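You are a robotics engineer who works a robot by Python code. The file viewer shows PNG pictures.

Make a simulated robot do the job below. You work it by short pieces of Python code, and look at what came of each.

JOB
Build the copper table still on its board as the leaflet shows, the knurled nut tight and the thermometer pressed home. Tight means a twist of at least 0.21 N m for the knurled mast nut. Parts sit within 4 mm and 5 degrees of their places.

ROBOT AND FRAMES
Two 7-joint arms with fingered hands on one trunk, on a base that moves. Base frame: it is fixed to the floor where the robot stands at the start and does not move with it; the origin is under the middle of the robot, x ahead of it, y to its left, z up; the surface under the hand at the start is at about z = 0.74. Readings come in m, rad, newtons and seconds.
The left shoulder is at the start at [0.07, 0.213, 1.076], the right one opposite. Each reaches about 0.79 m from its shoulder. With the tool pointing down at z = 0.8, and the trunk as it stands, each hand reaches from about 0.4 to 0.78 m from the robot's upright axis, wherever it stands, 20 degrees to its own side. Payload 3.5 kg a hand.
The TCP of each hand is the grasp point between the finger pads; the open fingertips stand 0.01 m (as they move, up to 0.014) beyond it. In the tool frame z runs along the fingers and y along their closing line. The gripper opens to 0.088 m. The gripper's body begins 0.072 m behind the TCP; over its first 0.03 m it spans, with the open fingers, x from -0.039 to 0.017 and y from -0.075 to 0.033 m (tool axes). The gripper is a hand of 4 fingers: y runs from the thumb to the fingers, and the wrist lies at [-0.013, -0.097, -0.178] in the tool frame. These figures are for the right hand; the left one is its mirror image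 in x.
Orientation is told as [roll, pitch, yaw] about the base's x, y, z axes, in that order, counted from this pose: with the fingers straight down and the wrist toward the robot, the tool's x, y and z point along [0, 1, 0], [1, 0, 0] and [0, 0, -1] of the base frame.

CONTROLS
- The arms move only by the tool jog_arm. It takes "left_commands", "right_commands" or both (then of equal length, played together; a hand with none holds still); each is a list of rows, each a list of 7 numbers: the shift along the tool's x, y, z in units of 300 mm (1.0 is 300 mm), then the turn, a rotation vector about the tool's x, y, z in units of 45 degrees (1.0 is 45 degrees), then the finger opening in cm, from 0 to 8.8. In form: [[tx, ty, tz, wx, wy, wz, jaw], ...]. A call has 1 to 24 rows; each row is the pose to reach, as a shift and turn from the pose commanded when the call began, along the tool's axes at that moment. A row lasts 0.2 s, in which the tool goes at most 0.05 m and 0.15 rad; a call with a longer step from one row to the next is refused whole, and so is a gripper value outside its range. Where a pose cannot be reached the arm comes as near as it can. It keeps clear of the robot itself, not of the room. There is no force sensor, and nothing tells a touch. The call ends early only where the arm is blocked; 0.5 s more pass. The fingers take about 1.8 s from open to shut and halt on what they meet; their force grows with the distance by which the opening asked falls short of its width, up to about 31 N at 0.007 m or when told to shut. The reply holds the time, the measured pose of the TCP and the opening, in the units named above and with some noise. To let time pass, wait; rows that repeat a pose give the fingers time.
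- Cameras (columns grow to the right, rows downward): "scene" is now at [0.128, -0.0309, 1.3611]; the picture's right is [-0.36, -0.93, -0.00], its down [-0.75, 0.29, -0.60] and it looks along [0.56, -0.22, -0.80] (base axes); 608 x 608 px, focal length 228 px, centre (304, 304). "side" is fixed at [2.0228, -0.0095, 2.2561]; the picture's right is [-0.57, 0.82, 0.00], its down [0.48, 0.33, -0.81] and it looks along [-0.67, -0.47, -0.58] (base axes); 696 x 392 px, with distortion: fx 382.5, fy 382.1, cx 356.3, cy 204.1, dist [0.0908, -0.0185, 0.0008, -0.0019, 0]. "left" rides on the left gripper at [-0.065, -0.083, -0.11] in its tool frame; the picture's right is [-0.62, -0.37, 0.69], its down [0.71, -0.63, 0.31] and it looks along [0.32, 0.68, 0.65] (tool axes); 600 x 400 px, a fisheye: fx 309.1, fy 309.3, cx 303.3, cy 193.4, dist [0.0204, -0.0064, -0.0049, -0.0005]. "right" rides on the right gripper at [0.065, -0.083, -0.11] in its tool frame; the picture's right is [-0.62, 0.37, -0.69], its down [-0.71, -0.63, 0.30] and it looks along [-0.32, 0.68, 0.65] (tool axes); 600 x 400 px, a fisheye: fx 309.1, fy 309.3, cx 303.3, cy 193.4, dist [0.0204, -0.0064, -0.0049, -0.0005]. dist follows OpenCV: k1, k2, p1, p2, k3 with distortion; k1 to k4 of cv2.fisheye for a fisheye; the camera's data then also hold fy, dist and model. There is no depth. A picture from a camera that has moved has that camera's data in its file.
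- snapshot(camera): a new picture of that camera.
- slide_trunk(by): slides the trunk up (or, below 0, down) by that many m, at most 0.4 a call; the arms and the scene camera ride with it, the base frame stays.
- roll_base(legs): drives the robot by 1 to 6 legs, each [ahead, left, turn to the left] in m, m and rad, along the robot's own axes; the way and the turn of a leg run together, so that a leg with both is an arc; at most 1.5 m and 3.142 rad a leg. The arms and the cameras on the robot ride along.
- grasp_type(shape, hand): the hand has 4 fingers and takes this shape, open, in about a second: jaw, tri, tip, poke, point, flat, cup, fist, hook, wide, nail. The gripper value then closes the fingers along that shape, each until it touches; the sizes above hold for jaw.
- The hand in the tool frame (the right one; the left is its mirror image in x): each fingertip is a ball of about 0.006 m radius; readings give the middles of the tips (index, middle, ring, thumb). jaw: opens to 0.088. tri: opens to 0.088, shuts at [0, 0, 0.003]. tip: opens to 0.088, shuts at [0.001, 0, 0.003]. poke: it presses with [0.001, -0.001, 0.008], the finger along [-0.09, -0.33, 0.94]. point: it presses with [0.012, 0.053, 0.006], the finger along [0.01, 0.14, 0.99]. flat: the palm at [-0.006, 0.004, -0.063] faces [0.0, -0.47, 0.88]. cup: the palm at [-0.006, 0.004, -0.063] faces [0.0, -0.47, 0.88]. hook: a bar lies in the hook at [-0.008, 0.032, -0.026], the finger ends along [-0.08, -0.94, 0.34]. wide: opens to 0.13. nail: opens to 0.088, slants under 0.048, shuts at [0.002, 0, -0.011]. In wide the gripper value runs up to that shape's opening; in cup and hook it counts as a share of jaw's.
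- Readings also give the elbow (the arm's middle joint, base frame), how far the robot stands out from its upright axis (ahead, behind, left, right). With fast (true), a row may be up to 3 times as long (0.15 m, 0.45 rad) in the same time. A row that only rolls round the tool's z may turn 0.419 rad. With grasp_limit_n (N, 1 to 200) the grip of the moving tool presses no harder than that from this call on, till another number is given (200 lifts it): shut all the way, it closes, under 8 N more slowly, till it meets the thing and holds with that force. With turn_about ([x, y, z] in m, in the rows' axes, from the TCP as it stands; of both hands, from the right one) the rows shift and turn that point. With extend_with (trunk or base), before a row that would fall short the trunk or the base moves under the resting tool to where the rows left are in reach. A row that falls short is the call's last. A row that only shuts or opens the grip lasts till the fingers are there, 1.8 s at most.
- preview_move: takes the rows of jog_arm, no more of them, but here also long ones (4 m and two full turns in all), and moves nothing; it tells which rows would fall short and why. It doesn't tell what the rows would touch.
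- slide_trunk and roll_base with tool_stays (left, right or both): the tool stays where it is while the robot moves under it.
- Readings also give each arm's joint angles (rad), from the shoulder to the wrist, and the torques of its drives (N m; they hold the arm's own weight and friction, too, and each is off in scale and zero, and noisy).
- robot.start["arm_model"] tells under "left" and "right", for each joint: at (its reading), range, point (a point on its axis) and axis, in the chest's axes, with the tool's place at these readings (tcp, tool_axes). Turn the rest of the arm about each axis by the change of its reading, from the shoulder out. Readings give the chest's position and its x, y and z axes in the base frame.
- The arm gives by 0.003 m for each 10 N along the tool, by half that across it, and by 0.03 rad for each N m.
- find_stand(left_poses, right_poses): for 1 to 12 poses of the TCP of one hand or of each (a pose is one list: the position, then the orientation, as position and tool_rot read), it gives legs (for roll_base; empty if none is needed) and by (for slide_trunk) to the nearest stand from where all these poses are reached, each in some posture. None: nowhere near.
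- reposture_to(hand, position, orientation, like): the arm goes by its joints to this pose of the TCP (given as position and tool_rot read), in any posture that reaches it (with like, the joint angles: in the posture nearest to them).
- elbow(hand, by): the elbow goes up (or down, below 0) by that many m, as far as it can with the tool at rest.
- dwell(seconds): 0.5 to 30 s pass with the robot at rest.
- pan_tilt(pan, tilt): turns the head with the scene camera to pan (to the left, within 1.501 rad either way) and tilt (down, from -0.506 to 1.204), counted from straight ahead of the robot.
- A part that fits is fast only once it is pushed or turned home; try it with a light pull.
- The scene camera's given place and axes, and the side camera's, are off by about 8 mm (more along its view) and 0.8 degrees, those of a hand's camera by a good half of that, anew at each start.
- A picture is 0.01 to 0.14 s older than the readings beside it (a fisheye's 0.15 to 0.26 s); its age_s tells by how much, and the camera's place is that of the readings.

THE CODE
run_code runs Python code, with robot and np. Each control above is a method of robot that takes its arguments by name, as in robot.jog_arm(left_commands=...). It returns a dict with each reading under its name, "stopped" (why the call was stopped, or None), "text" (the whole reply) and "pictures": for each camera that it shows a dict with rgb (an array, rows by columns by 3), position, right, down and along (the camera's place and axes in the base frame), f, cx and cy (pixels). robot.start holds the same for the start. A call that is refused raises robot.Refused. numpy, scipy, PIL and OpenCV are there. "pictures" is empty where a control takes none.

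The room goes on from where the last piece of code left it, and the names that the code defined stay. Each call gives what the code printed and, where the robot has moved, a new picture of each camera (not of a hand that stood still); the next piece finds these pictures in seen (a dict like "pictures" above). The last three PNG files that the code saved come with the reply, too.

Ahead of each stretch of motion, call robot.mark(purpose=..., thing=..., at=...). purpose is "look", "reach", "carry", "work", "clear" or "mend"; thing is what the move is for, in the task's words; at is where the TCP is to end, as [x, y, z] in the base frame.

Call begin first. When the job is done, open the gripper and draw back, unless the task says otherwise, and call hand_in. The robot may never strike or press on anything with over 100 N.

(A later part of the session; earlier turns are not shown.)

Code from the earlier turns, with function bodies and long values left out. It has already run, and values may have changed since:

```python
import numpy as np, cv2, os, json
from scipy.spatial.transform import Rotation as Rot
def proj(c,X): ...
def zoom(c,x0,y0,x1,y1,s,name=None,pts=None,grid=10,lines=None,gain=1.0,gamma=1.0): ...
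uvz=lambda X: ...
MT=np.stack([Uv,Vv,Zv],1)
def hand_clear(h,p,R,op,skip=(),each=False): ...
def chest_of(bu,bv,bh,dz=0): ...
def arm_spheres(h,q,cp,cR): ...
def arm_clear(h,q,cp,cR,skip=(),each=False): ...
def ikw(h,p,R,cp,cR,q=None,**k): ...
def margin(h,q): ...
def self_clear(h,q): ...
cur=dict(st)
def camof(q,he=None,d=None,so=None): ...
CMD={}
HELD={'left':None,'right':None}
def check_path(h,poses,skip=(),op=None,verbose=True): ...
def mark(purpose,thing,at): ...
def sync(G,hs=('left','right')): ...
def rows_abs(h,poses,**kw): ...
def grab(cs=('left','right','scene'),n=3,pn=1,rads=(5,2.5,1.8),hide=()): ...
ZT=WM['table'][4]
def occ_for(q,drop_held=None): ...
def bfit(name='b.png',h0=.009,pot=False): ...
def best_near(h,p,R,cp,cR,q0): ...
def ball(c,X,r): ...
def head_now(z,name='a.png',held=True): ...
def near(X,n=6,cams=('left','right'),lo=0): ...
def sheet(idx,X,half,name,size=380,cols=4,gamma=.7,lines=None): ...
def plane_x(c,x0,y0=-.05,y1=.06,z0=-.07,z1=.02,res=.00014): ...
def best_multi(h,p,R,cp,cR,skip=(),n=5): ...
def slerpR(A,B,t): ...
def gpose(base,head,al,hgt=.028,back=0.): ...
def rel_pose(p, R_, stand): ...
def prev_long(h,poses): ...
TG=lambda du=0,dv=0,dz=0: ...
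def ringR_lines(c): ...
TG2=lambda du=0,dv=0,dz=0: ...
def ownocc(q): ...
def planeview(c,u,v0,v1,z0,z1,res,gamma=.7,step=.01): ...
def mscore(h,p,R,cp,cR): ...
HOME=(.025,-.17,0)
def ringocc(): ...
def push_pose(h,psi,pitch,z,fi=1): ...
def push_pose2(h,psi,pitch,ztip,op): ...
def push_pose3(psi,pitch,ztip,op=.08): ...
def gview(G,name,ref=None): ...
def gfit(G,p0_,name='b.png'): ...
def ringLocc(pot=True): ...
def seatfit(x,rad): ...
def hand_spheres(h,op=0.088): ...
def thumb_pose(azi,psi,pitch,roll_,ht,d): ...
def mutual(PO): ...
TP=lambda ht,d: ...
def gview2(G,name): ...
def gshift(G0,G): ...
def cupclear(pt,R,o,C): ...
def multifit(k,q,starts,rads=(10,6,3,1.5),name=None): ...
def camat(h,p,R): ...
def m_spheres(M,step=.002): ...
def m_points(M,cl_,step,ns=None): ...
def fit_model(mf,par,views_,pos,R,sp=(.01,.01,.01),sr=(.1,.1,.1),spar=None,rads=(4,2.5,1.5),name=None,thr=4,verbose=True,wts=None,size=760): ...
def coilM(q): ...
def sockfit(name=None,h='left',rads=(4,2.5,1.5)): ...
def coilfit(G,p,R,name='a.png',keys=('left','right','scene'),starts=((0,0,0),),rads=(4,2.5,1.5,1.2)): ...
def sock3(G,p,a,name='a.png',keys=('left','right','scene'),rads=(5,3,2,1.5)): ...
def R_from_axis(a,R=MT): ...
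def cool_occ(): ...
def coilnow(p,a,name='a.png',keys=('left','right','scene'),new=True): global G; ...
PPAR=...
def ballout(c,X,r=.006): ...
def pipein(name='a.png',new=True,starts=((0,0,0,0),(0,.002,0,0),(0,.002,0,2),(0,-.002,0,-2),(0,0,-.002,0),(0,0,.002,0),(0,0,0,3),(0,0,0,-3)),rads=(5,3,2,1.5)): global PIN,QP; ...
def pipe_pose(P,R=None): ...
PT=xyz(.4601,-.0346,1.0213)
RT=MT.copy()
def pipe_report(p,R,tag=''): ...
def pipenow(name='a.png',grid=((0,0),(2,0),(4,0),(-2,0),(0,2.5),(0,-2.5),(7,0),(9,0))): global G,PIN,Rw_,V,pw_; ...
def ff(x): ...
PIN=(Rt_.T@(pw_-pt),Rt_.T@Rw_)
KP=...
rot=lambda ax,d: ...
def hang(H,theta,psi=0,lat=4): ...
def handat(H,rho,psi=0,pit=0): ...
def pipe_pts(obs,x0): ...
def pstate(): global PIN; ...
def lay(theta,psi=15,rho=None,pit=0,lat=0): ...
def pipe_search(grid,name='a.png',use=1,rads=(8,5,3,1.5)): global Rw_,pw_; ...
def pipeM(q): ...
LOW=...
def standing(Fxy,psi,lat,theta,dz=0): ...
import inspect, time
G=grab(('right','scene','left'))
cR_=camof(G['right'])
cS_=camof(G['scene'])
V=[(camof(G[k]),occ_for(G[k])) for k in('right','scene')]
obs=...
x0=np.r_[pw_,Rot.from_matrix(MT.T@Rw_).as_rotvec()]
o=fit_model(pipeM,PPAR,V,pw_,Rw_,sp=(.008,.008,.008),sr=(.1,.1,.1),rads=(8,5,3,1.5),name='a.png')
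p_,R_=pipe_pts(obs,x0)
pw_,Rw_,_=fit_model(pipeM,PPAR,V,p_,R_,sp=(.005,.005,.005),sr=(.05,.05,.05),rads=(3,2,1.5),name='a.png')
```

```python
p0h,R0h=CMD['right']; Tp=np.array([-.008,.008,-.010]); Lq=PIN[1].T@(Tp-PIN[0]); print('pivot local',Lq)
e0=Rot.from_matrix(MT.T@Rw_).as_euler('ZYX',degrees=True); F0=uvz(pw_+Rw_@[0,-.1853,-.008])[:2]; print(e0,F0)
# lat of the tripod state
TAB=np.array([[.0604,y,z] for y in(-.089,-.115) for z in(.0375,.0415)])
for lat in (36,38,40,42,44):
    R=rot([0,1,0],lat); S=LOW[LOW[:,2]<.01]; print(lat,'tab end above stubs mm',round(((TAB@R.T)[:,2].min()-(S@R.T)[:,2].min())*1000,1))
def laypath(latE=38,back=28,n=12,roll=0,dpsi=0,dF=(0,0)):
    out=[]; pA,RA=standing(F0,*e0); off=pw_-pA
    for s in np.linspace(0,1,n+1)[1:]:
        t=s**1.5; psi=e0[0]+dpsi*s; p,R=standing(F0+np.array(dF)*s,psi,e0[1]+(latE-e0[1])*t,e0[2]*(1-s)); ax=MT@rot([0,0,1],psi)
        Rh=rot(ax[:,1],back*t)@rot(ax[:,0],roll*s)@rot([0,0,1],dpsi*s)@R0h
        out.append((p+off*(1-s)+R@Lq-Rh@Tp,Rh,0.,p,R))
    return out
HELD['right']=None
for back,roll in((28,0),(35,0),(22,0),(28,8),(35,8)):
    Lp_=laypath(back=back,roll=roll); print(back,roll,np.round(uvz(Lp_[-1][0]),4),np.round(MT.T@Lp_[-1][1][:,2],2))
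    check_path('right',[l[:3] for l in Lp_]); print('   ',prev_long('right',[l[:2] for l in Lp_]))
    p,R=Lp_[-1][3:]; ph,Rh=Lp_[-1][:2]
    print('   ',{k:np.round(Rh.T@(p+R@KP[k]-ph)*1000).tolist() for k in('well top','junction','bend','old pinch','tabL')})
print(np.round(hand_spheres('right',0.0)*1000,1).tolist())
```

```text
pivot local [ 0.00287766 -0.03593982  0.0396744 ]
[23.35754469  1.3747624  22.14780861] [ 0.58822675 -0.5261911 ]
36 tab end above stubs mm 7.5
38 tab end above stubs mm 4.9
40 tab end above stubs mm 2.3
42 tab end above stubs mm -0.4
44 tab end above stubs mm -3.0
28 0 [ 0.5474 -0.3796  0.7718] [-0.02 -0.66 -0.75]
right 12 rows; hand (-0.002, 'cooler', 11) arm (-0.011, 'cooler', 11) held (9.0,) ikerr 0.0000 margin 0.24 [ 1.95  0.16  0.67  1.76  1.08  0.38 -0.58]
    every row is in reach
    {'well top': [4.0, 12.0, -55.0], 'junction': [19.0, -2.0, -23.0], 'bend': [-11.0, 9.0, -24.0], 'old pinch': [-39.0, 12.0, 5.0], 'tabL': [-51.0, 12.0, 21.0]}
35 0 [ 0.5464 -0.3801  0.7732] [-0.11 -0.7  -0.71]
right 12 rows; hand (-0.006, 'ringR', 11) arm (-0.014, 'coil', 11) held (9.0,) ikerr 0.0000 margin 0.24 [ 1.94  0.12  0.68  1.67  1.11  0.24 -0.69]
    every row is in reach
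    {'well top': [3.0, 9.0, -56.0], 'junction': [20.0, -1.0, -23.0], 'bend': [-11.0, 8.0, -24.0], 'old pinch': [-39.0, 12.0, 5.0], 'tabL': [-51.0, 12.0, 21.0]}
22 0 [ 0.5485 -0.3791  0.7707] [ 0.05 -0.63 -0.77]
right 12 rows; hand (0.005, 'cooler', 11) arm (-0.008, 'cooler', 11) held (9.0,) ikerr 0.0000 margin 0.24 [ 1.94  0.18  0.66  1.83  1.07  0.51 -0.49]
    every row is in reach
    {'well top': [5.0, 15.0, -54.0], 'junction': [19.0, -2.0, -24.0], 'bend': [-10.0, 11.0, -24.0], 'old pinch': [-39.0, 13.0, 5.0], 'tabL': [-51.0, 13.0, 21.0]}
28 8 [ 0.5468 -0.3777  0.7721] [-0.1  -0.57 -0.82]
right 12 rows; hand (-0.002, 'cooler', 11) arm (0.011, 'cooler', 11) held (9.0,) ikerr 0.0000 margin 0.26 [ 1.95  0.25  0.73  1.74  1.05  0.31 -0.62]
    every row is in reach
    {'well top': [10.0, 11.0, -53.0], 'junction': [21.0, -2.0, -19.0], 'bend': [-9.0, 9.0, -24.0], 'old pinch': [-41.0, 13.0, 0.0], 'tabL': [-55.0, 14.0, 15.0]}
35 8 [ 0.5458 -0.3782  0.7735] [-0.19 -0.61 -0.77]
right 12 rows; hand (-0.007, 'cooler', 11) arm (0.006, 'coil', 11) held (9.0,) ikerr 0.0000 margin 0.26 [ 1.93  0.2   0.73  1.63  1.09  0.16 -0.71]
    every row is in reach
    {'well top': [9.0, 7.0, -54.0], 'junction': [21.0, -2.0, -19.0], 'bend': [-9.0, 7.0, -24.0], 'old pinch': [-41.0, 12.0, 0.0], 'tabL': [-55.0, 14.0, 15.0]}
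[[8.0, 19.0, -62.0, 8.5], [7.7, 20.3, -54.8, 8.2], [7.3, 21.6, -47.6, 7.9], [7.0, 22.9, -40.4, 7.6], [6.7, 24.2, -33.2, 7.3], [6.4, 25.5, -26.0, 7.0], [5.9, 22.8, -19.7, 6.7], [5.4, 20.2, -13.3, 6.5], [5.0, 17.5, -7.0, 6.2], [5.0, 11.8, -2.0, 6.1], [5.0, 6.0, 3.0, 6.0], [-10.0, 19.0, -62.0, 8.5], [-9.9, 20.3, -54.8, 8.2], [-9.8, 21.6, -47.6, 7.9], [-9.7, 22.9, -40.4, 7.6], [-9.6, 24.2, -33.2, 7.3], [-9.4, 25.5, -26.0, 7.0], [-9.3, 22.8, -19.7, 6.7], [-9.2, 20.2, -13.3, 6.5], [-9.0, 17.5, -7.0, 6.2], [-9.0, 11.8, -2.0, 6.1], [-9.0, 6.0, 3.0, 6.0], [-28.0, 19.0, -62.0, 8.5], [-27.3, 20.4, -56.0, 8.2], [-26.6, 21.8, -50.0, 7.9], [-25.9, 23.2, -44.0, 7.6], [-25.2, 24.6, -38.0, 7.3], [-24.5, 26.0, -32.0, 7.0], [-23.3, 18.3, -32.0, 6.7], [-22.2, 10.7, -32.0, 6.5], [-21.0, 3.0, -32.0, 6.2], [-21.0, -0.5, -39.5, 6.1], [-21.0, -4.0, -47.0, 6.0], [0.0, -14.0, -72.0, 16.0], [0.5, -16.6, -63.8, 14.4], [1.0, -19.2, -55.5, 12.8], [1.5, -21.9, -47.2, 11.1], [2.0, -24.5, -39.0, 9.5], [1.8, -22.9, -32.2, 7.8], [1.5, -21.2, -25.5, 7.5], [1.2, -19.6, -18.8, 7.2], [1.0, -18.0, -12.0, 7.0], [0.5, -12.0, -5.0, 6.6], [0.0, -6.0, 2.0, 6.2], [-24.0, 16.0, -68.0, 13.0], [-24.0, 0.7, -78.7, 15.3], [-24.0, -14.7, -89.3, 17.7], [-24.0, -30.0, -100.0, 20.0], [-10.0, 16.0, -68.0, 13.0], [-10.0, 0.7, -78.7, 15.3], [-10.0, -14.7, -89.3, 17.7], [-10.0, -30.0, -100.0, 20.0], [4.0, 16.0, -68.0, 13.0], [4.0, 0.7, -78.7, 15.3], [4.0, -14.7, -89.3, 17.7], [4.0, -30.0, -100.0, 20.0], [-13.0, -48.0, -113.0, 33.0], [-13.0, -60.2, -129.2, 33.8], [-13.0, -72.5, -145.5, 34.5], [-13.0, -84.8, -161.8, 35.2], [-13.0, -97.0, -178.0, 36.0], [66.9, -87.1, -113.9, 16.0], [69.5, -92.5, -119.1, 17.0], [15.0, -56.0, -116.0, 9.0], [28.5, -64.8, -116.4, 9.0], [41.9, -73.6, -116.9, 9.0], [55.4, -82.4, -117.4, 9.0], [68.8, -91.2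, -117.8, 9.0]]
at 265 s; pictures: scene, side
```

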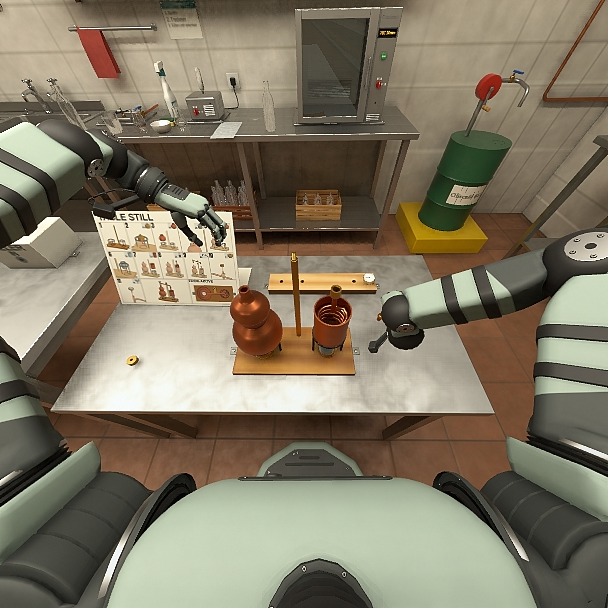

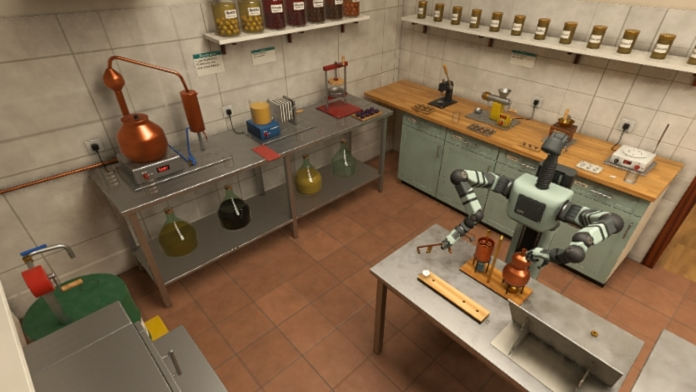

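```python
for back,roll,dpsi,dF in((25,10,10,(0,-.01)),(25,10,15,(0,0)),(25,10,20,(0,0)),(25,10,0,(0,-.03)),(25,12,10,(0,-.02)),(20,12,15,(0,-.015)),(20,15,10,(0,-.015))):
    Lp_=laypath(back=back,roll=roll,dpsi=dpsi,dF=dF); print(back,roll,dpsi,dF,np.round(uvz(Lp_[-1][0]),4),np.round(MT.T@Lp_[-1][1][:,2],2))
    check_path('right',[l[:3] for l in Lp_])
    p,R=Lp_[-1][3:]; ph,Rh=Lp_[-1][:2]
    print('   ',{k:np.round(Rh.T@(p+R@KP[k]-ph)*1000).tolist() for k in('well top','junction','bend','old pinch','tabL')},np.round(uvz(p+R@KP['hole']),3))
# tab pinch: tool z along the tab (local x), tool y = local z, tool x = local y
RTAB=np.array([[0,0,1.],[1,0,0],[0,1,0]]); print(np.linalg.det(RTAB))
def tabpose(p,R,x=.016,y=-.0995): return p+R@np.array([x-.002,y,.0395]),R@RTAB
print({k:(v['range']) for k,v in enumerate(robot.start['arm_model']['right']['joints'])} if 'joints' in robot.start['arm_model']['right'] else robot.start['arm_model']['right'])
```

```text
25 10 10 (0, -0.01) [ 0.5219 -0.3964  0.7717] [ 0.01 -0.53 -0.85]
right 12 rows; hand (0.019, 'table', 11) arm (0.052, 'cooler', 11) held (9.0,) ikerr 0.0000 margin 0.29 [ 2.    0.45  0.7   1.97  0.93  0.49 -0.79]
    {'well top': [12.0, 12.0, -52.0], 'junction': [21.0, -3.0, -18.0], 'bend': [-8.0, 9.0, -24.0], 'old pinch': [-41.0, 14.0, -1.0], 'tabL': [-56.0, 14.0, 13.0]} [ 0.599 -0.43   0.755]
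25 10 15 (0, 0) [ 0.51   -0.3928  0.7717] [ 0.06 -0.53 -0.85]
right 12 rows; hand (0.019, 'table', 11) arm (0.059, 'cooler', 11) held (9.0,) ikerr 0.0000 margin 0.30 [ 2.01  0.48  0.69  2.04  0.88  0.54 -0.86]
    {'well top': [12.0, 12.0, -52.0], 'junction': [21.0, -3.0, -18.0], 'bend': [-8.0, 9.0, -24.0], 'old pinch': [-41.0, 14.0, -1.0], 'tabL': [-56.0, 14.0, 13.0]} [ 0.589 -0.419  0.755]
25 10 20 (0, 0) [ 0.4986 -0.4001  0.7717] [ 0.1  -0.52 -0.85]
right 12 rows; hand (0.019, 'table', 11) arm (0.076, 'cooler', 0) held (9.0,) ikerr 0.0000 margin 0.31 [ 2.04  0.56  0.64  2.11  0.8   0.58 -1.  ]
    {'well top': [12.0, 12.0, -52.0], 'junction': [21.0, -3.0, -18.0], 'bend': [-8.0, 9.0, -24.0], 'old pinch': [-41.0, 14.0, -1.0], 'tabL': [-56.0, 14.0, 13.0]} [ 0.58  -0.419  0.755]
25 10 0 (0, -0.03) [ 0.5472 -0.407   0.7717] [-0.08 -0.53 -0.85]
right 12 rows; hand (0.019, 'table', 11) arm (0.045, 'cooler', 11) held (9.0,) ikerr 0.0000 margin 0.27 [ 1.96  0.39  0.72  1.8   0.99  0.39 -0.68]
    {'well top': [12.0, 12.0, -52.0], 'junction': [21.0, -3.0, -18.0], 'bend': [-8.0, 9.0, -24.0], 'old pinch': [-41.0, 14.0, -1.0], 'tabL': [-56.0, 14.0, 13.0]} [ 0.617 -0.453  0.755]
25 12 10 (0, -0.02) [ 0.5217 -0.406   0.7718] [-0.01 -0.51 -0.86]
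right 12 rows; hand (0.019, 'table', 11) arm (0.065, 'cooler', 11) held (9.0,) ikerr 0.0000 margin 0.30 [ 2.01  0.5   0.69  1.96  0.89  0.47 -0.83]
    {'well top': [13.0, 11.0, -52.0], 'junction': [21.0, -3.0, -17.0], 'bend': [-8.0, 9.0, -24.0], 'old pinch': [-41.0, 14.0, -2.0], 'tabL': [-56.0, 15.0, 11.0]} [ 0.599 -0.44   0.755]
20 12 15 (0, -0.015) [ 0.5104 -0.4068  0.771 ] [ 0.09 -0.46 -0.88]
right 12 rows; hand (0.019, 'table', 11) arm (0.076, 'cooler', 0) held (9.0,) ikerr 0.0000 margin 0.31 [ 2.03  0.61  0.64  2.08  0.75  0.6  -0.96]
    {'well top': [14.0, 14.0, -51.0], 'junction': [21.0, -4.0, -18.0], 'bend': [-7.0, 10.0, -24.0], 'old pinch': [-41.0, 15.0, -2.0], 'tabL': [-56.0, 15.0, 11.0]} [ 0.589 -0.434  0.755]
20 15 10 (0, -0.015) [ 0.5221 -0.3999  0.7712] [ 0.02 -0.43 -0.9 ]
right 12 rows; hand (0.019, 'table', 11) arm (0.074, 'cooler', 11) held (9.0,) ikerr 0.0000 margin 0.30 [ 2.01  0.57  0.69  2.    0.82  0.52 -0.83]
    {'well top': [16.0, 13.0, -50.0], 'junction': [21.0, -4.0, -16.0], 'bend': [-7.0, 10.0, -24.0], 'old pinch': [-42.0, 15.0, -4.0], 'tabL': [-57.0, 15.0, 8.0]} [ 0.599 -0.435  0.755]
1.0
{'at': [2.96322, -0.08011, -1.24617, 1.69506, -1.21423, -0.70511, -0.05027], 'range': [[-1.15192, 2.96706], [-0.40143, 2.56563], [-2.56563, 2.56563], [0.03491, 2.51327], [-1.46608, 1.46608], [-2.00713, 2.00713], [-3.00197, 3.00197]], 'point': [[0.0676, -0.1439, 0.0005], [0.0676, -0.2114, 0.0006], [0.0831, -0.2041, 0.0875], [0.1286, -0.2146, 0.2908], [0.202, -0.4257, 0.2965], [0.2726, -0.4281, 0.2809], [0.3058, -0.4282, 0.2371]], 'axis': [[0.0, -1.0, 0.0014], [0.9845, -0.0003, -0.1752], [0.1746, 0.0814, 0.9813], [0.9287, 0.3176, -0.1916], [-0.2139, 0.0363, -0.9762], [-0.0402, -0.9988, -0.0284], [0.6047, -0.0017, -0.7965]], 'slides': [False, False, False, False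, False, False, False], 'tcp': [0.3701, -0.4158, 0.1034], 'tool_axes': [[0.0002, 1.0, -0.002], [1.0, -0.0002, 0.0036], [0.0036, -0.002, -1.0]], 'A': array([[ 0.00000000e+00, -9.99999020e-01,  1.39999863e-03],
       [ 9.84531811e-01, -3.00009693e-04, -1.75205661e-01],
       [ 1.74594692e-01,  8.13975251e-02,  9.81270165e-01],
       [ 9.28670278e-01,  3.17589836e-01, -1.91593868e-01],
       [-2.13896007e-01,  3.62993223e-02, -9.76181775e-01],
       [-4.01995168e-02, -9.98787995e-01, -2.83996586e-02],
       [ 6.04676651e-01, -1.69993436e-03, -7.96469245e-01]]), 'P': array([[ 0.0676, -0.1439,  0.0005],
       [ 0.0676, -0.2114,  0.0006],
       [ 0.0831, -0.2041,  0.0875],
       [ 0.1286, -0.2146,  0.2908],
       [ 0.202 , -0.4257,  0.2965],
       [ 0.2726, -0.4281,  0.2809],
       [ 0.3058, -0.4282,  0.2371]]), 'q0': array([ 2.96322, -0.08011, -1.24617,  1.69506, -1.21423, -0.70511,
       -0.05027]), 'lim': array([[-1.15192,  2.96706],
       [-0.40143,  2.56563],
       [-2.56563,  2.56563],
       [ 0.03491,  2.51327],
       [-1.46608,  1.46608],
       [-2.00713,  2.00713],
       [-3.00197,  3.00197]]), 'R': array([[ 2.03598254e-04,  9.99993500e-01,  3.59976940e-03],
       [ 9.99997980e-01, -1.96398346e-04, -2.00034300e-03],
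       [-1.99962300e-03,  3.60016940e-03, -9.99991520e-01]]), 'T': array([ 0.3701, -0.4158,  0.1034])}
at 265 s; pictures: none, as the robot has not moved
```

```python
print('HOME',HOME, uvz(np.array(cur['chest position'])))
qn=np.array(cur['right_joint angles'])
def info(p,R,base,dz=0,q0=None,o=.03):
    cp,cR=chest_of(*base,dz); best=None
    for q00 in ([q0] if q0 is not None else [qn,np.array([1.2,.3,.3,2.,0.5,1.2,0]),np.array([.6,.5,0,2.,0,1.,0]),np.array([2.4,0,1.,1.6,.7,0,0])]):
        q,e=ikw('right',p,R,cp,cR,q00,it=80,center=.01)
        if e<.001:
            m=margin('right',q); 
            if best is None or m>best[0]: best=(m,q)
    if best is None: return 'no'
    m,q=best; S,W=arm_spheres('right',q,cp,cR)
    return 'margin %.2f self %.3f'%(m,self_clear('right',q)),np.round(q,2).tolist(),'arm',np.round(arm_clear('right',q,cp,cR)[0],3),arm_clear('right',q,cp,cR)[1],'hand',np.round(hand_clear('right',p,R,o)[0],3),hand_clear('right',p,R,o)[1]
for base in((.028,-.167,0),(-.05,-.167,0),(-.10,-.167,0),(-.10,-.10,0),(-.05,-.05,0),(-.15,-.15,0)):
    print(base)
    for psi in(23,33,43):
        p,R=standing(F0+[0,-.01],psi,41.7,0); print('  T',psi,info(*tabpose(p,R),base))
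    print('  still',info(*tabpose(PT,RT),base))
    print('  above',info(*tabpose(PT+[0,0,.05],RT),base))
```

```text
HOME (0.025, -0.17, 0) [ 0.03002118 -0.17013015  1.0766    ]
(0.028, -0.167, 0)
  T 23 ('margin 0.17 self 0.179', [1.46, -0.13, -0.51, 1.57, 1.0, 1.84, 1.47], 'arm', np.float64(0.042), 'table', 'hand', np.float64(0.009), 'table')
  T 33 ('margin 0.58 self 0.265', [0.52, 1.16, 1.98, 1.59, -0.39, -0.29, -1.98], 'arm', np.float64(0.042), 'table', 'hand', np.float64(0.009), 'table')
  T 43 ('margin 0.58 self 0.275', [0.54, 1.18, 1.99, 1.5, -0.31, -0.54, -1.97], 'arm', np.float64(0.042), 'table', 'hand', np.float64(0.009), 'table')
  still no
  above no
(-0.05, -0.167, 0)
  T 23 ('margin 0.82 self 0.247', [0.82, 0.94, 1.74, 1.31, -0.43, -0.12, -1.87], 'arm', np.float64(0.042), 'table', 'hand', np.float64(0.009), 'table')
  T 33 ('margin 0.59 self 0.247', [0.72, 0.95, 1.97, 1.25, -0.23, -0.4, -1.96], 'arm', np.float64(0.042), 'table', 'hand', np.float64(0.009), 'table')
  T 43 ('margin 0.57 self 0.248', [0.74, 0.95, 2.0, 1.15, -0.11, -0.65, -2.0], 'arm', np.float64(0.042), 'table', 'hand', np.float64(0.009), 'table')
  still no
  above no
(-0.1, -0.167, 0)
  T 23 ('margin 0.81 self 0.233', [1.13, 0.74, 1.2, 0.94, -0.66, -0.11, -1.48], 'arm', np.float64(0.042), 'table', 'hand', np.float64(0.009), 'table')
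  T 33 ('margin 0.77 self 0.229', [0.9, 0.78, 1.8, 0.93, -0.28, -0.5, -1.85], 'arm', np.float64(0.042), 'table', 'hand', np.float64(0.009), 'table')
  T 43 ('margin 0.59 self 0.225', [0.89, 0.75, 1.97, 0.8, -0.0, -0.79, -2.05], 'arm', np.float64(0.042), 'table', 'hand', np.float64(0.009), 'table')
  still ('margin 0.03 self 0.157', [2.03, -0.1, 0.72, 1.77, 0.11, 1.97, -0.62], 'arm', np.float64(0.102), 'cooler', 'hand', np.float64(0.018), 'mast')
  above ('margin 0.11 self 0.145', [2.18, -0.08, 0.69, 1.82, -0.15, 1.9, -0.83], 'arm', np.float64(0.115), 'cooler', 'hand', np.float64(0.025), 'mast')
(-0.1, -0.1, 0)
  T 23 ('margin 0.62 self 0.226', [0.86, 0.77, 1.95, 0.82, -0.23, -0.47, -1.89], 'arm', np.float64(0.042), 'table', 'hand', np.float64(0.009), 'table')
  T 33 ('margin 0.58 self 0.225', [0.89, 0.75, 1.99, 0.66, -0.1, -0.76, -1.96], 'arm', np.float64(0.042), 'table', 'hand', np.float64(0.009), 'table')
  T 43 no
  still no
  above ('margin 0.08 self 0.128', [2.33, -0.12, 0.37, 1.96, -0.46, 1.93, -0.79], 'arm', np.float64(0.115), 'cooler', 'hand', np.float64(0.025), 'mast')
(-0.05, -0.05, 0)
  T 23 ('margin 0.55 self 0.249', [0.73, 0.96, 2.01, 0.97, -0.28, -0.51, -1.85], 'arm', np.float64(0.042), 'table', 'hand', np.float64(0.009), 'table')
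  T 33 ('margin 0.52 self 0.247', [0.76, 0.93, 2.04, 0.83, -0.16, -0.8, -1.92], 'arm', np.float64(0.042), 'table', 'hand', np.float64(0.009), 'table')
  T 43 ('margin 0.51 self 0.239', [0.87, 0.85, 2.01, 0.55, 0.05, -1.13, -2.07], 'arm', np.float64(0.042), 'table', 'hand', np.float64(0.009), 'table')
  still no
  above no
(-0.15, -0.15, 0)
  T 23 ('margin 0.31 self 0.191', [1.02, 0.45, 1.73, 0.34, -0.35, -0.56, -1.71], 'arm', np.float64(0.042), 'table', 'hand', np.float64(0.009), 'table')
  T 33 no
  T 43 no
  still ('margin 0.17 self 0.153', [2.06, -0.17, 0.46, 1.6, -0.32, 1.84, -0.79], 'arm', np.float64(0.102), 'cooler', 'hand', np.float64(0.018), 'mast')
  above ('margin 0.25 self 0.154', [2.12, -0.04, 0.73, 1.66, 0.2, 1.76, -0.53], 'arm', np.float64(0.115), 'cooler', 'hand', np.float64(0.025), 'mast')
at 265 s; pictures: none, as the robot has not moved
```

```python
rng=np.random.default_rng(0); lim=robot.start['arm_model']['right']['lim']
def allsol(p,R,base,dz=0,n=25,h='right'):
    cp,cR=chest_of(*base,dz); out=[]
    for k in range(n):
        q0=lim[:,0]+(lim[:,1]-lim[:,0])*(.15+.7*rng.random(7))
        q,e=ikw(h,p,R,cp,cR,q0,it=80,center=.01)
        if e<.001 and not any(np.abs(q-o[1]).max()<.4 for o in out): out.append((margin(h,q),q,self_clear(h,q),arm_clear(h,q,cp,cR)[0]))
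    out.sort(key=lambda o:-o[0]); return out
def tabpose(p,R,x=.016,y=-.0995,yaw=0):
    Rr=R@rot([0,0,1],yaw)@RTAB; return p+R@np.array([x,y,.0395])-Rr[:,2]*.002,Rr
t0=time.time()
for base in((.028,-.167,0),(-.05,-.167,0),(-.10,-.2,0)):
  for dz in(0,-.1,-.2):
    for yaw in(0,25):
        s=allsol(*tabpose(PT,RT,yaw=yaw),base,dz,n=14)
        print(base,dz,yaw,[(round(m,2),round(sc,2),round(float(ac),2),np.round(q,1).tolist()) for m,q,sc,ac in s[:2]])
print(time.time()-t0)
```

```text
(0.028, -0.167, 0) 0 0 [(np.float64(0.32), np.float64(0.03), 0.06, [0.4, -0.0, 1.9, 2.1, -1.1, -0.1, 2.6])]
(0.028, -0.167, 0) 0 25 [(np.float64(0.02), np.float64(0.04), 0.06, [0.0, -0.0, 2.5, 2.3, -0.1, 0.1, 3.0])]
(0.028, -0.167, 0) -0.1 0 [(np.float64(0.19), np.float64(0.04), -0.02, [0.6, -0.2, 2.0, 2.2, -1.2, 0.2, 2.3])]
(0.028, -0.167, 0) -0.1 25 [(np.float64(0.09), np.float64(0.09), 0.06, [2.4, 0.2, 0.9, 2.4, 0.5, 1.9, -0.2])]
(0.028, -0.167, 0) -0.2 0 [(np.float64(0.02), np.float64(0.05), -0.05, [1.0, -0.4, 2.1, 2.1, -1.4, 0.5, 2.2])]
(0.028, -0.167, 0) -0.2 25 []
(-0.05, -0.167, 0) 0 0 []
(-0.05, -0.167, 0) 0 25 [(np.float64(0.21), np.float64(0.14), 0.06, [0.9, 0.4, 1.7, 2.0, -1.1, 0.2, -2.8])]
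(-0.05, -0.167, 0) -0.1 0 [(np.float64(0.25), np.float64(0.11), 0.02, [0.8, -0.1, 2.0, 1.9, -1.2, 0.3, 2.7])]
(-0.05, -0.167, 0) -0.1 25 [(np.float64(0.25), np.float64(0.16), 0.06, [1.2, 0.4, 1.7, 2.1, -1.1, 0.6, -2.8])]
(-0.05, -0.167, 0) -0.2 0 [(np.float64(0.23), np.float64(0.12), 0.07, [2.5, 0.0, 0.8, 1.9, -0.9, 1.8, -1.6]), (np.float64(0.17), np.float64(0.14), -0.02, [1.1, -0.2, 2.1, 1.9, -1.3, 0.6, 2.6])]
(-0.05, -0.167, 0) -0.2 25 [(np.float64(0.44), np.float64(0.18), 0.06, [1.7, 0.5, 1.5, 2.0, -1.0, 0.9, -2.4]), (np.float64(0.26), np.float64(0.08), 0.06, [2.7, -0.1, 0.3, 2.0, -1.2, 1.4, -1.1])]
(-0.1, -0.2, 0) 0 0 []
(-0.1, -0.2, 0) 0 25 [(np.float64(0.39), np.float64(0.16), 0.06, [1.0, 0.3, 1.7, 1.7, -1.1, 0.3, -2.6])]
(-0.1, -0.2, 0) -0.1 0 [(np.float64(0.16), np.float64(0.16), 0.1, [2.0, 0.0, 1.2, 1.7, 0.8, 1.8, -0.4]), (np.float64(0.15), np.float64(0.1), 0.08, [0.8, -0.3, 2.2, 1.7, -1.0, 0.2, 2.8])]
(-0.1, -0.2, 0) -0.1 25 [(np.float64(0.19), np.float64(0.2), 0.06, [1.6, 0.3, 1.3, 1.7, -1.3, 0.7, -2.4])]
(-0.1, -0.2, 0) -0.2 0 [(np.float64(0.39), np.float64(0.14), 0.07, [2.3, 0.0, 0.9, 1.6, -0.9, 1.6, -1.8]), (np.float64(0.39), np.float64(0.14), 0.1, [2.2, 0.0, 1.4, 1.6, 1.0, 1.6, -0.4])]
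(-0.1, -0.2, 0) -0.2 25 [(np.float64(0.47), np.float64(0.19), 0.06, [2.0, 0.3, 1.1, 1.7, -1.0, 1.0, -1.9]), (np.float64(0.46), np.float64(0.14), 0.06, [2.5, 0.1, 0.6, 1.8, -0.8, 1.3, -1.1])]
20.71812915802002
at 265 s; pictures: none, as the robot has not moved
```

```python
RTAB2=np.array([[0,0,1.],[-1,0,0],[0,-1,0]]); print(np.linalg.det(RTAB2))
def tabpose(p,R,x=.018,y=-.0995,yaw=0):
    Rr=R@rot([0,0,1],yaw)@RTAB2; return p+R@np.array([x,y,.0395])-Rr[:,2]*.002,Rr
t0=time.time()
f=lambda s:[(round(float(m),2),round(float(sc),2),round(float(ac),2),np.round(q,1).tolist()) for m,q,sc,ac in s[:2]]
for base in((.028,-.167,0),(-.05,-.167,0),(-.10,-.167,0)):
  for yaw in(0,20):
    print(base,yaw,'still',f(allsol(*tabpose(PT,RT,yaw=yaw),base,0,n=20)))
    for psi in(23,35):
        p,R=standing(F0+[0,-.01],psi,41.7,0); print('     T',psi,f(allsol(*tabpose(p,R,yaw=yaw),base,0,n=20)))
print(time.time()-t0)
```

```text
1.0
(0.028, -0.167, 0) 0 still [(0.22, 0.02, 0.18, [2.6, -0.1, 1.3, 2.1, 1.2, 0.0, -2.5])]
     T 23 [(0.6, 0.24, 0.16, [1.9, 0.7, 0.8, 1.5, 0.9, -0.2, 2.0]), (0.45, 0.18, 0.16, [2.1, 0.2, -0.0, 1.6, -0.1, -0.4, 2.6])]
     T 35 [(0.82, 0.24, 0.17, [2.0, 0.7, 0.6, 1.6, 0.6, -0.3, 1.9]), (0.48, 0.17, 0.18, [2.1, 0.1, -0.3, 1.6, -0.4, -0.3, 2.5])]
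(0.028, -0.167, 0) 20 still [(0.11, 0.04, 0.17, [2.5, 0.2, 1.3, 2.3, 1.1, 0.2, -2.9])]
     T 23 [(0.98, 0.23, 0.18, [2.0, 0.6, 0.4, 1.3, 0.3, -0.7, 1.9]), (0.63, 0.24, 0.18, [1.8, 0.7, 0.9, 1.3, 0.8, -0.6, 1.6])]
     T 35 [(0.83, 0.24, 0.18, [1.9, 0.7, 0.6, 1.3, 0.6, -0.7, 1.5]), (0.64, 0.2, 0.18, [2.0, 0.2, -0.3, 1.3, -0.7, -0.7, 2.4])]
(-0.05, -0.167, 0) 0 still [(0.22, 0.06, 0.18, [2.5, -0.1, 1.1, 1.8, 1.1, 0.1, -2.8])]
     T 23 [(0.64, 0.22, 0.15, [1.8, 0.4, 0.8, 1.0, 0.8, -0.5, 1.9]), (0.28, 0.22, 0.16, [1.6, 0.5, 1.3, 0.8, 1.2, -0.2, 1.5])]
     T 35 [(0.8, 0.22, 0.16, [1.8, 0.5, 0.6, 1.1, 0.7, -0.5, 1.8]), (0.65, 0.2, 0.17, [2.0, 0.2, 0.0, 1.2, -0.0, -0.6, 2.3])]
(-0.05, -0.167, 0) 20 still [(0.05, 0.14, 0.11, [1.0, -0.0, 2.3, 2.0, -0.6, 2.0, 0.1]), (0.04, 0.03, 0.17, [2.8, -0.1, 0.7, 2.0, 0.3, 0.1, -3.0])]
     T 23 [(0.66, 0.22, 0.18, [1.7, 0.4, 0.5, 0.7, 0.5, -1.0, 1.8])]
     T 35 [(0.75, 0.22, 0.18, [1.7, 0.4, 0.4, 0.8, 0.3, -1.1, 1.8]), (0.61, 0.22, 0.18, [1.7, 0.4, 0.6, 0.6, 0.7, -1.1, 1.4])]
(-0.1, -0.167, 0) 0 still [(0.11, 0.07, 0.18, [2.5, -0.2, 1.0, 1.6, 1.0, 0.0, -2.9]), (0.07, 0.17, 0.13, [1.2, -0.0, 2.1, 1.7, -0.6, 1.9, 0.4])]
     T 23 [(0.55, 0.2, 0.15, [1.7, 0.2, 0.2, 0.7, 0.1, -0.9, 2.5]), (0.35, 0.2, 0.12, [1.6, 0.2, 0.5, 0.4, 0.7, -0.9, 2.0])]
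     T 35 [(0.68, 0.21, 0.15, [1.7, 0.3, 0.5, 0.7, 0.6, -0.8, 1.8])]
(-0.1, -0.167, 0) 20 still [(0.23, 0.16, 0.17, [2.1, 0.3, 1.4, 1.8, 1.1, 0.4, 2.8]), (0.02, 0.02, 0.17, [2.8, -0.3, 0.5, 1.9, 0.1, 0.1, -3.0])]
     T 23 []
     T 35 []
23.784291744232178
at 265 s; pictures: none, as the robot has not moved
```

```python
print(cur['text'] if 'text' in cur else cur.keys())
res=[]
qT=np.array([1.9,.7,.7,1.5,.7,-.3,1.9])
for bu in(.028,-.05,-.1):
 for bv in(-.25,-.167,-.08):
  for dz in(0,.1,.2):
   for yaw in(-15,0,15,30):
    cp,cR=chest_of(bu,bv,0,dz); best=None
    for q0 in(qT,np.array([2.0,.3,1.4,1.8,1.1,.4,2.5]),np.array([1.5,.5,1.5,2.,.5,.8,1.5])):
        q,e=ikw('right',*tabpose(PT,RT,yaw=yaw),cp,cR,q0,it=60,center=.01)
        if e<.001 and q[6]>0:
            m=min(margin('right',q),self_clear('right',q)*4)
            if best is None or m>best[0]: best=(m,q)
    if best: res.append((best[0],bu,bv,dz,yaw,np.round(best[1],2)))
res.sort(key=lambda r:-r[0])
for r in res[:30]: print(np.round(r[0],2),r[1:])
```

```text
t: 0.0
left_position: [0.5129, -0.0395, 1.2081]
left_tool_rot: [0.002, 0.001, 0.0]
left_gripper_width: 0.0877
left_shape: jaw
left_fingertips: [[-0.0053, 0.0483, 0.0024], [0.0096, 0.0502, 0.0024], [0.0227, 0.0499, 0.0009], [0.0004, -0.0496, 0.0013]]
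left_joint angles: [2.751, -0.272, 0.808, 0.955, 1.077, -0.929, -0.307]
left_joint torques: [9.73, 5.43, -0.23, -5.66, -0.09, 0.21, 0.14]
left_elbow: [0.1951, 0.1144, 1.3255]
right_position: [0.377, -0.4195, 1.1777]
right_tool_rot: [0.0, -0.001, 0.001]
right_gripper_width: 0.0875
right_shape: jaw
right_fingertips: [[0.0062, 0.0493, 0.0015], [-0.0082, 0.0502, 0.0033], [-0.0228, 0.0504, -0.0003], [0.0, -0.05, 0.0013]]
right_joint angles: [2.964, -0.08, -1.246, 1.695, -1.215, -0.705, -0.051]
right_joint torques: [6.23, -4.56, -1.17, -4.67, -0.05, 0.41, 0.06]
right_elbow: [0.1278, -0.217, 1.3632]
trunk travel left (down, up): [-0.64, 0.2]
robot x, y, heading: [0.0017, 0.0003, -0.002]
stands out: [0.577, 0.265, 0.277, 0.469]
chest position: [0.002, -0.0024, 1.0762]
chest axes: [[1.0, 0.0, -0.0022], [0.0, 1.0, 0.0014], [0.0022, -0.0014, 1.0]]
head pan, tilt: [-0.368, 0.925]
0.71 (-0.1, -0.167, 0.2, 30, array([1.35, 0.44, 1.59, 1.8 , 0.68, 0.78, 1.96]))
0.59 (-0.1, -0.167, 0.1, 30, array([1.83, 0.39, 1.38, 1.87, 0.84, 0.54, 2.42]))
0.58 (-0.1, -0.08, 0.2, 15, array([1.31, 0.57, 1.67, 1.92, 0.88, 0.96, 2.21]))
0.58 (-0.05, -0.25, 0.2, 30, array([1.29, 0.18, 1.66, 1.77, 0.89, 0.99, 2.14]))
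0.57 (-0.1, -0.08, 0.2, 30, array([1.37, 0.73, 1.54, 1.94, 0.57, 0.66, 1.85]))
0.57 (-0.1, -0.25, 0.2, 30, array([1.33, 0.17, 1.62, 1.59, 0.73, 0.84, 1.98]))
0.52 (-0.05, -0.167, 0.2, 30, array([1.33, 0.46, 1.6 , 1.99, 0.8 , 0.91, 2.11]))
0.52 (-0.1, -0.08, 0.1, 30, array([1.58, 0.71, 1.7 , 2.  , 0.95, 0.53, 2.14]))
0.52 (-0.1, -0.25, 0.1, 30, array([1.8 , 0.12, 1.43, 1.65, 0.91, 0.55, 2.48]))
0.5 (-0.1, -0.08, 0, 30, array([2.03, 0.67, 1.49, 1.95, 0.97, 0.25, 2.36]))
0.47 (-0.1, -0.167, 0.2, 0, array([0.89, 0.1 , 2.09, 1.64, 0.68, 1.53, 1.74]))
0.47 (-0.1, -0.167, 0.2, 15, array([0.93, 0.24, 2.1 , 1.74, 0.86, 1.25, 1.77]))
0.45 (-0.1, -0.167, 0, 30, array([2.02, 0.38, 1.5 , 1.81, 1.02, 0.31, 2.5 ]))
0.43 (-0.1, -0.25, 0, 30, array([2.02, 0.11, 1.51, 1.58, 1.04, 0.33, 2.55]))
0.4 (-0.1, -0.25, 0.2, 15, array([1.22, 0.  , 1.78, 1.46, 0.95, 1.14, 2.17]))
0.4 (0.028, -0.25, 0.2, 30, array([0.67, 0.06, 2.16, 2.01, 1.07, 1.44, 1.71]))
0.39 (-0.05, -0.08, 0.2, 30, array([0.9 , 0.72, 2.11, 2.12, 0.87, 0.86, 1.73]))
0.39 (-0.05, -0.25, 0.2, 15, array([ 0.97, -0.02,  1.99,  1.64,  1.05,  1.41,  2.05]))
0.37 (-0.05, -0.167, 0.1, 30, array([1.87, 0.39, 1.4 , 2.07, 0.97, 0.62, 2.63]))
0.35 (-0.05, -0.08, 0, 30, array([2.08, 0.71, 1.52, 2.16, 1.06, 0.28, 2.54]))
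0.33 (0.028, -0.167, 0.2, 15, array([0.52, 0.19, 2.21, 2.19, 0.8 , 1.67, 1.55]))
0.33 (-0.05, -0.25, 0.1, 30, array([1.74, 0.11, 1.56, 1.82, 1.14, 0.68, 2.64]))
0.32 (-0.05, -0.167, 0.2, 15, array([0.75, 0.19, 2.25, 1.91, 1.07, 1.43, 1.83]))
0.32 (-0.05, -0.08, 0.2, 15, array([1.58, 0.51, 1.34, 2.11, 1.01, 0.99, 2.68]))
0.32 (0.028, -0.25, 0.2, 15, array([0.74, 0.01, 1.96, 1.93, 0.65, 1.69, 1.65]))
0.31 (-0.05, -0.167, 0.2, 0, array([0.76, 0.08, 2.15, 1.81, 0.8 , 1.69, 1.79]))
0.31 (-0.05, -0.25, 0.1, 15, array([ 0.85, -0.09,  2.12,  1.82, -0.1 ,  1.69,  0.76]))
0.3 (-0.05, -0.08, 0.1, 30, array([1.66, 0.75, 1.63, 2.21, 1.02, 0.6 , 2.35]))
0.3 (-0.1, -0.08, 0.2, -15, array([0.82, 0.21, 2.17, 1.74, 0.54, 1.7 , 1.69]))
0.3 (-0.05, -0.167, 0, 30, array([2.07, 0.4 , 1.54, 2.01, 1.12, 0.35, 2.7 ]))
at 265 s; pictures: none, as the robot has not moved
```

```python
def laypath(latE=32,back=27,n=13,roll=8,dpsi=15,dF=(0,0),sink=.002):
    out=[]; pA,RA=standing(F0,*e0); off=pw_-pA
    for s in np.linspace(0,1,n+1)[1:]:
        s=s*s*(3-2*s); t=s**1.5; psi=e0[0]+dpsi*s**.8; p,R=standing(F0+np.array(dF)*s,psi,e0[1]+(latE-e0[1])*t,e0[2]*(1-s)); ax=MT@rot([0,0,1],psi)
        Rh=rot(ax[:,1],back*t)@rot(ax[:,0],roll*s)@rot([0,0,1],psi-e0[0])@R0h
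        out.append((p+off*(1-s)+R@Lq-Rh@Tp-[0,0,sink*s],Rh,0.,p,R))
    return out
Lp_=laypath(); PO=[l[:3] for l in Lp_]; check_path('right',PO); print(prev_long('right',[l[:2] for l in Lp_]))
p,R=Lp_[-1][3:]; ph,Rh=Lp_[-1][:2]
print({k:np.round(Rh.T@(p+R@KP[k]-ph)*1000).tolist() for k in('well top','junction','bend','old pinch','tabL')},np.round(uvz(ph),4))
mark('mend','pipe',ph)
r=rows_abs('right',PO+[PO[-1]]*2)
G=grab(('right','scene')); cR_=camof(G['right']); cS_=camof(G['scene'])
V=[(camof(G[k]),occ_for(G[k])) for k in('right','scene')]
pexp,Rexp=p,R
def pipe_lines(p,R):
    Ls=[[(0,0,-.012),(0,0,.0696)],[(0,-.004,.031),(0,-.02,.048),(0,-.036,.0509),(0,-.17,.0329),(0,-.1823,.027),(0,-.1853,.02),(0,-.1853,-.012)],[(0,-.089,.0415),(.0604,-.089,.0415),(.0604,-.115,.0415),(0,-.115,.0415)]]
    return [p+np.concatenate([np.linspace(a,b,6) for a,b in zip(L[:-1],L[1:])])@R.T for L in Ls]
zoom(cR_,0,0,600,400,2.4,'a.png',grid=50,gamma=.8,lines=[proj(cR_,L) for L in pipe_lines(p,R)])
print(cur['right_fingertips'],cur['right_joint angles'])
```

```text
right 13 rows; hand (0.02, 'table', 12) arm (0.056, 'cooler', 12) held (9.0,) ikerr 0.0000 margin 0.26 [ 2.02  0.44  0.67  2.05  0.91  0.53 -0.84]
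every row is in reach
{'well top': [8.0, 7.0, -55.0], 'junction': [20.0, -2.0, -20.0], 'bend': [-10.0, 7.0, -26.0], 'old pinch': [-42.0, 12.0, -1.0], 'tabL': [-56.0, 13.0, 13.0]} [ 0.5069 -0.3958  0.773 ]
right at [ 0.5069 -0.3958  0.773 ] read-cmd [ 0.5 -1.1  0.6] [-0. -2.  1.] w 0.0002 tq [14.55, -1.24, 4.69, -0.98, 0.18, 0.24, 0.17] t 267.9
[(48, 0.16), (204, 0.13)]
{'right': [0.2, 0.2, -0.3, -0.2, 0.9, 0.4], 'scene': [-0.1, 0.0, -0.1, -0.1, -0.1, 0.2]}
[[0.0081, 0.0027, 0.0035], [-0.0084, -0.0059, -0.0028], [-0.0214, -0.0031, -0.0558], [-0.0003, 0.0063, -0.0014]] [2.002, 0.476, 0.714, 2.053, 0.953, 0.55, -0.857]
at 268 s; pictures: scene, right, side, a.png
```

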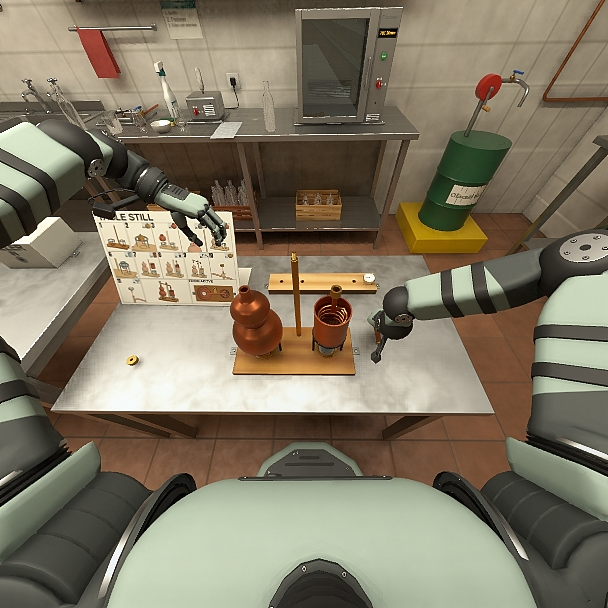

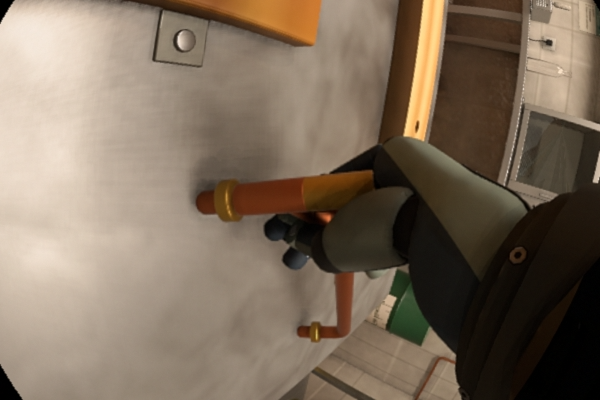

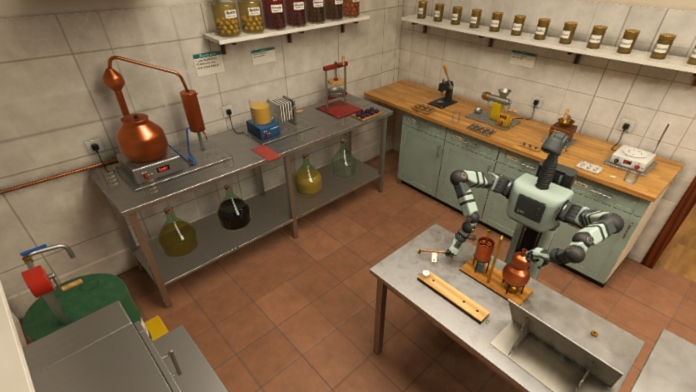

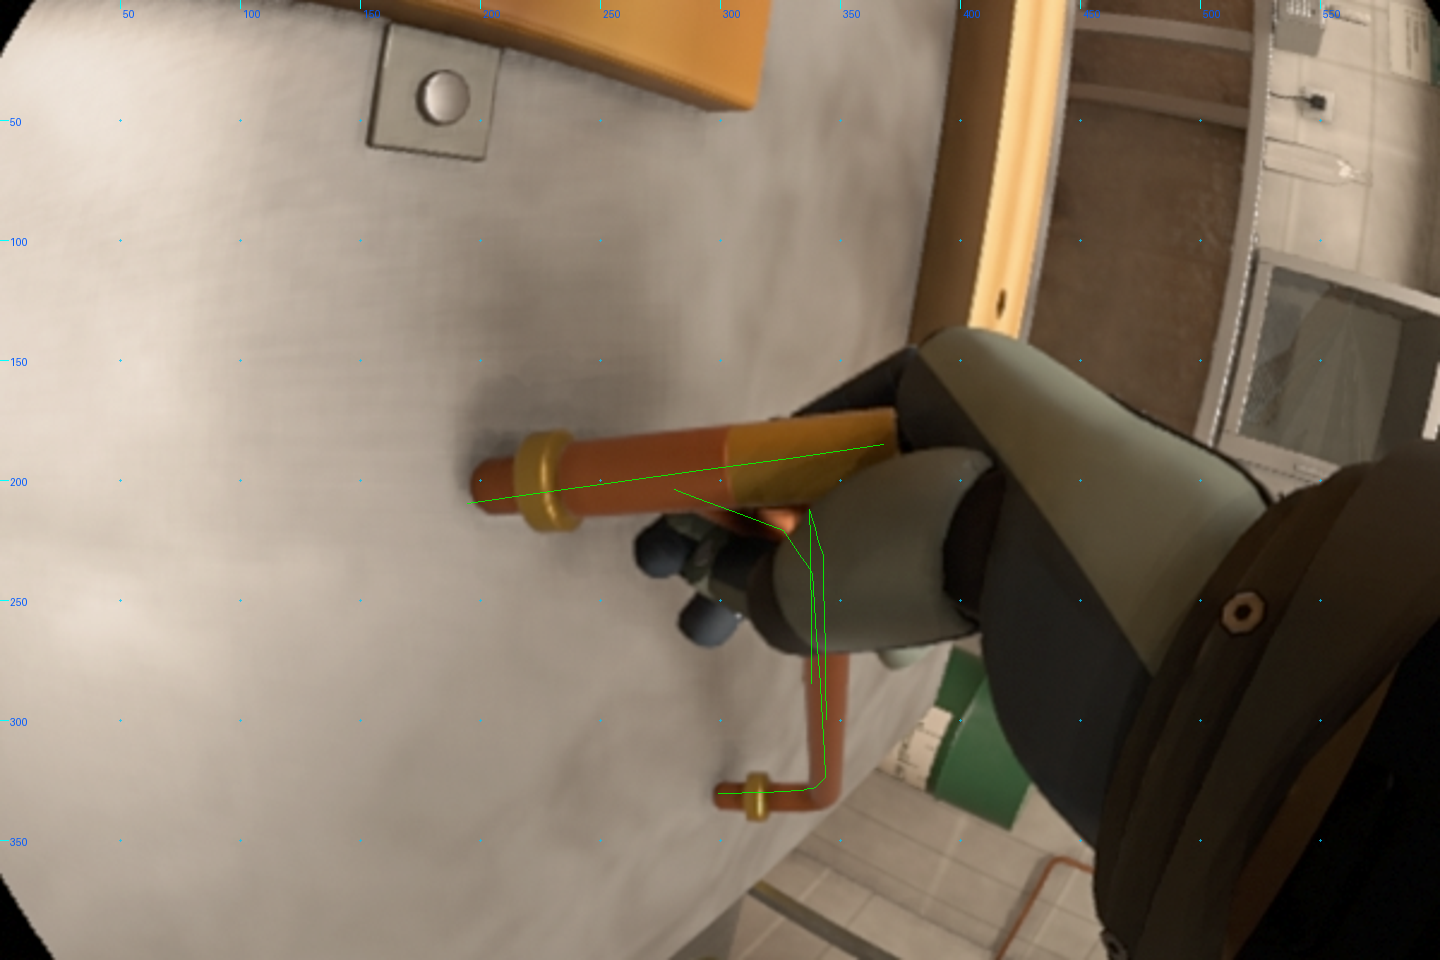

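```python
obs=[(cR_,(0,0,.0035),(227.5,200.3)),(cR_,(0,0,-.0115),(199,203)),(cR_,(0,0,.0696),(373,190)),(cR_,(0,-.1853,.0035),(315,331.5)),(cR_,(0,-.1853,-.0115),(299,331.5))]
p_,R_=pipe_pts(obs,np.r_[pexp,Rot.from_matrix(MT.T@Rexp).as_rotvec()])
print(uvz(p_),Rot.from_matrix(MT.T@R_).as_euler('ZYX',degrees=True))
pw_,Rw_,_=fit_model(pipeM,PPAR,V,p_,R_,sp=(.005,.005,.005),sr=(.05,.05,.05),rads=(3,2,1.5),name='a.png')
pstate()
Wl=(pw_+LOW@Rw_.T)[:,2]-ZT; print('low left',Wl[LOW[:,1]>-.05].min(),'right',Wl[LOW[:,1]<-.15].min(),'tab',(pw_+TAB@Rw_.T)[:,2].min()-ZT)
```

```text
[-1.1  0.5  1.  -0.3  0.2 -0.2 -0.3  0.4  0.2 -0.4]
[ 0.47871212 -0.37583921  0.7536266 ] [36.84126395 27.68893177 -0.11507226]
  fit n [624, 7] good 377 med 0.30 px sd mm [0.1 0.1 0.1] deg [0.  0.1 0. ]
psi,lat,theta [36.6 28.5  0. ] down in pipe frame [ 0.477 -0.    -0.879] in hand [36.4 10.5 11.4]
well top [ 0.5072 -0.3561  0.8148] tool [  5.5   9.  -56.4]
junction [ 0.4957 -0.3708  0.7817] tool [ 18.5   0.9 -21.6]
bend [ 0.5183 -0.3852  0.7993] tool [-12.1   8.8 -26.4]
old pinch [ 0.54   -0.4189  0.7944] tool [-43.9  12.7  -1.8]
tabL [ 0.5489 -0.4359  0.7888] tool [-57.3  13.7  13.1]
hole [ 0.5905 -0.4212  0.7659] tool [-57.6  61.7  26.2]
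tab end [ 0.599  -0.415   0.7601] tool [-54.9  73.3  27.9]
elbow [ 0.5993 -0.5119  0.78  ] tool [-130.9   23.3   66.8]
Rtip [ 0.5865 -0.5279  0.7435] tool [-116.3   14.4  105. ]
Ltip [ 0.4761 -0.3791  0.7435] tool [42.8 -9.8 13.2]
com [ 0.5451 -0.4313  0.7821] tool [-48.7  14.5  15.7]
low left 0.0003620700689686007 right 0.0003535967075434243 tab 0.01765886764492164
at 268 s; pictures: a.png
```

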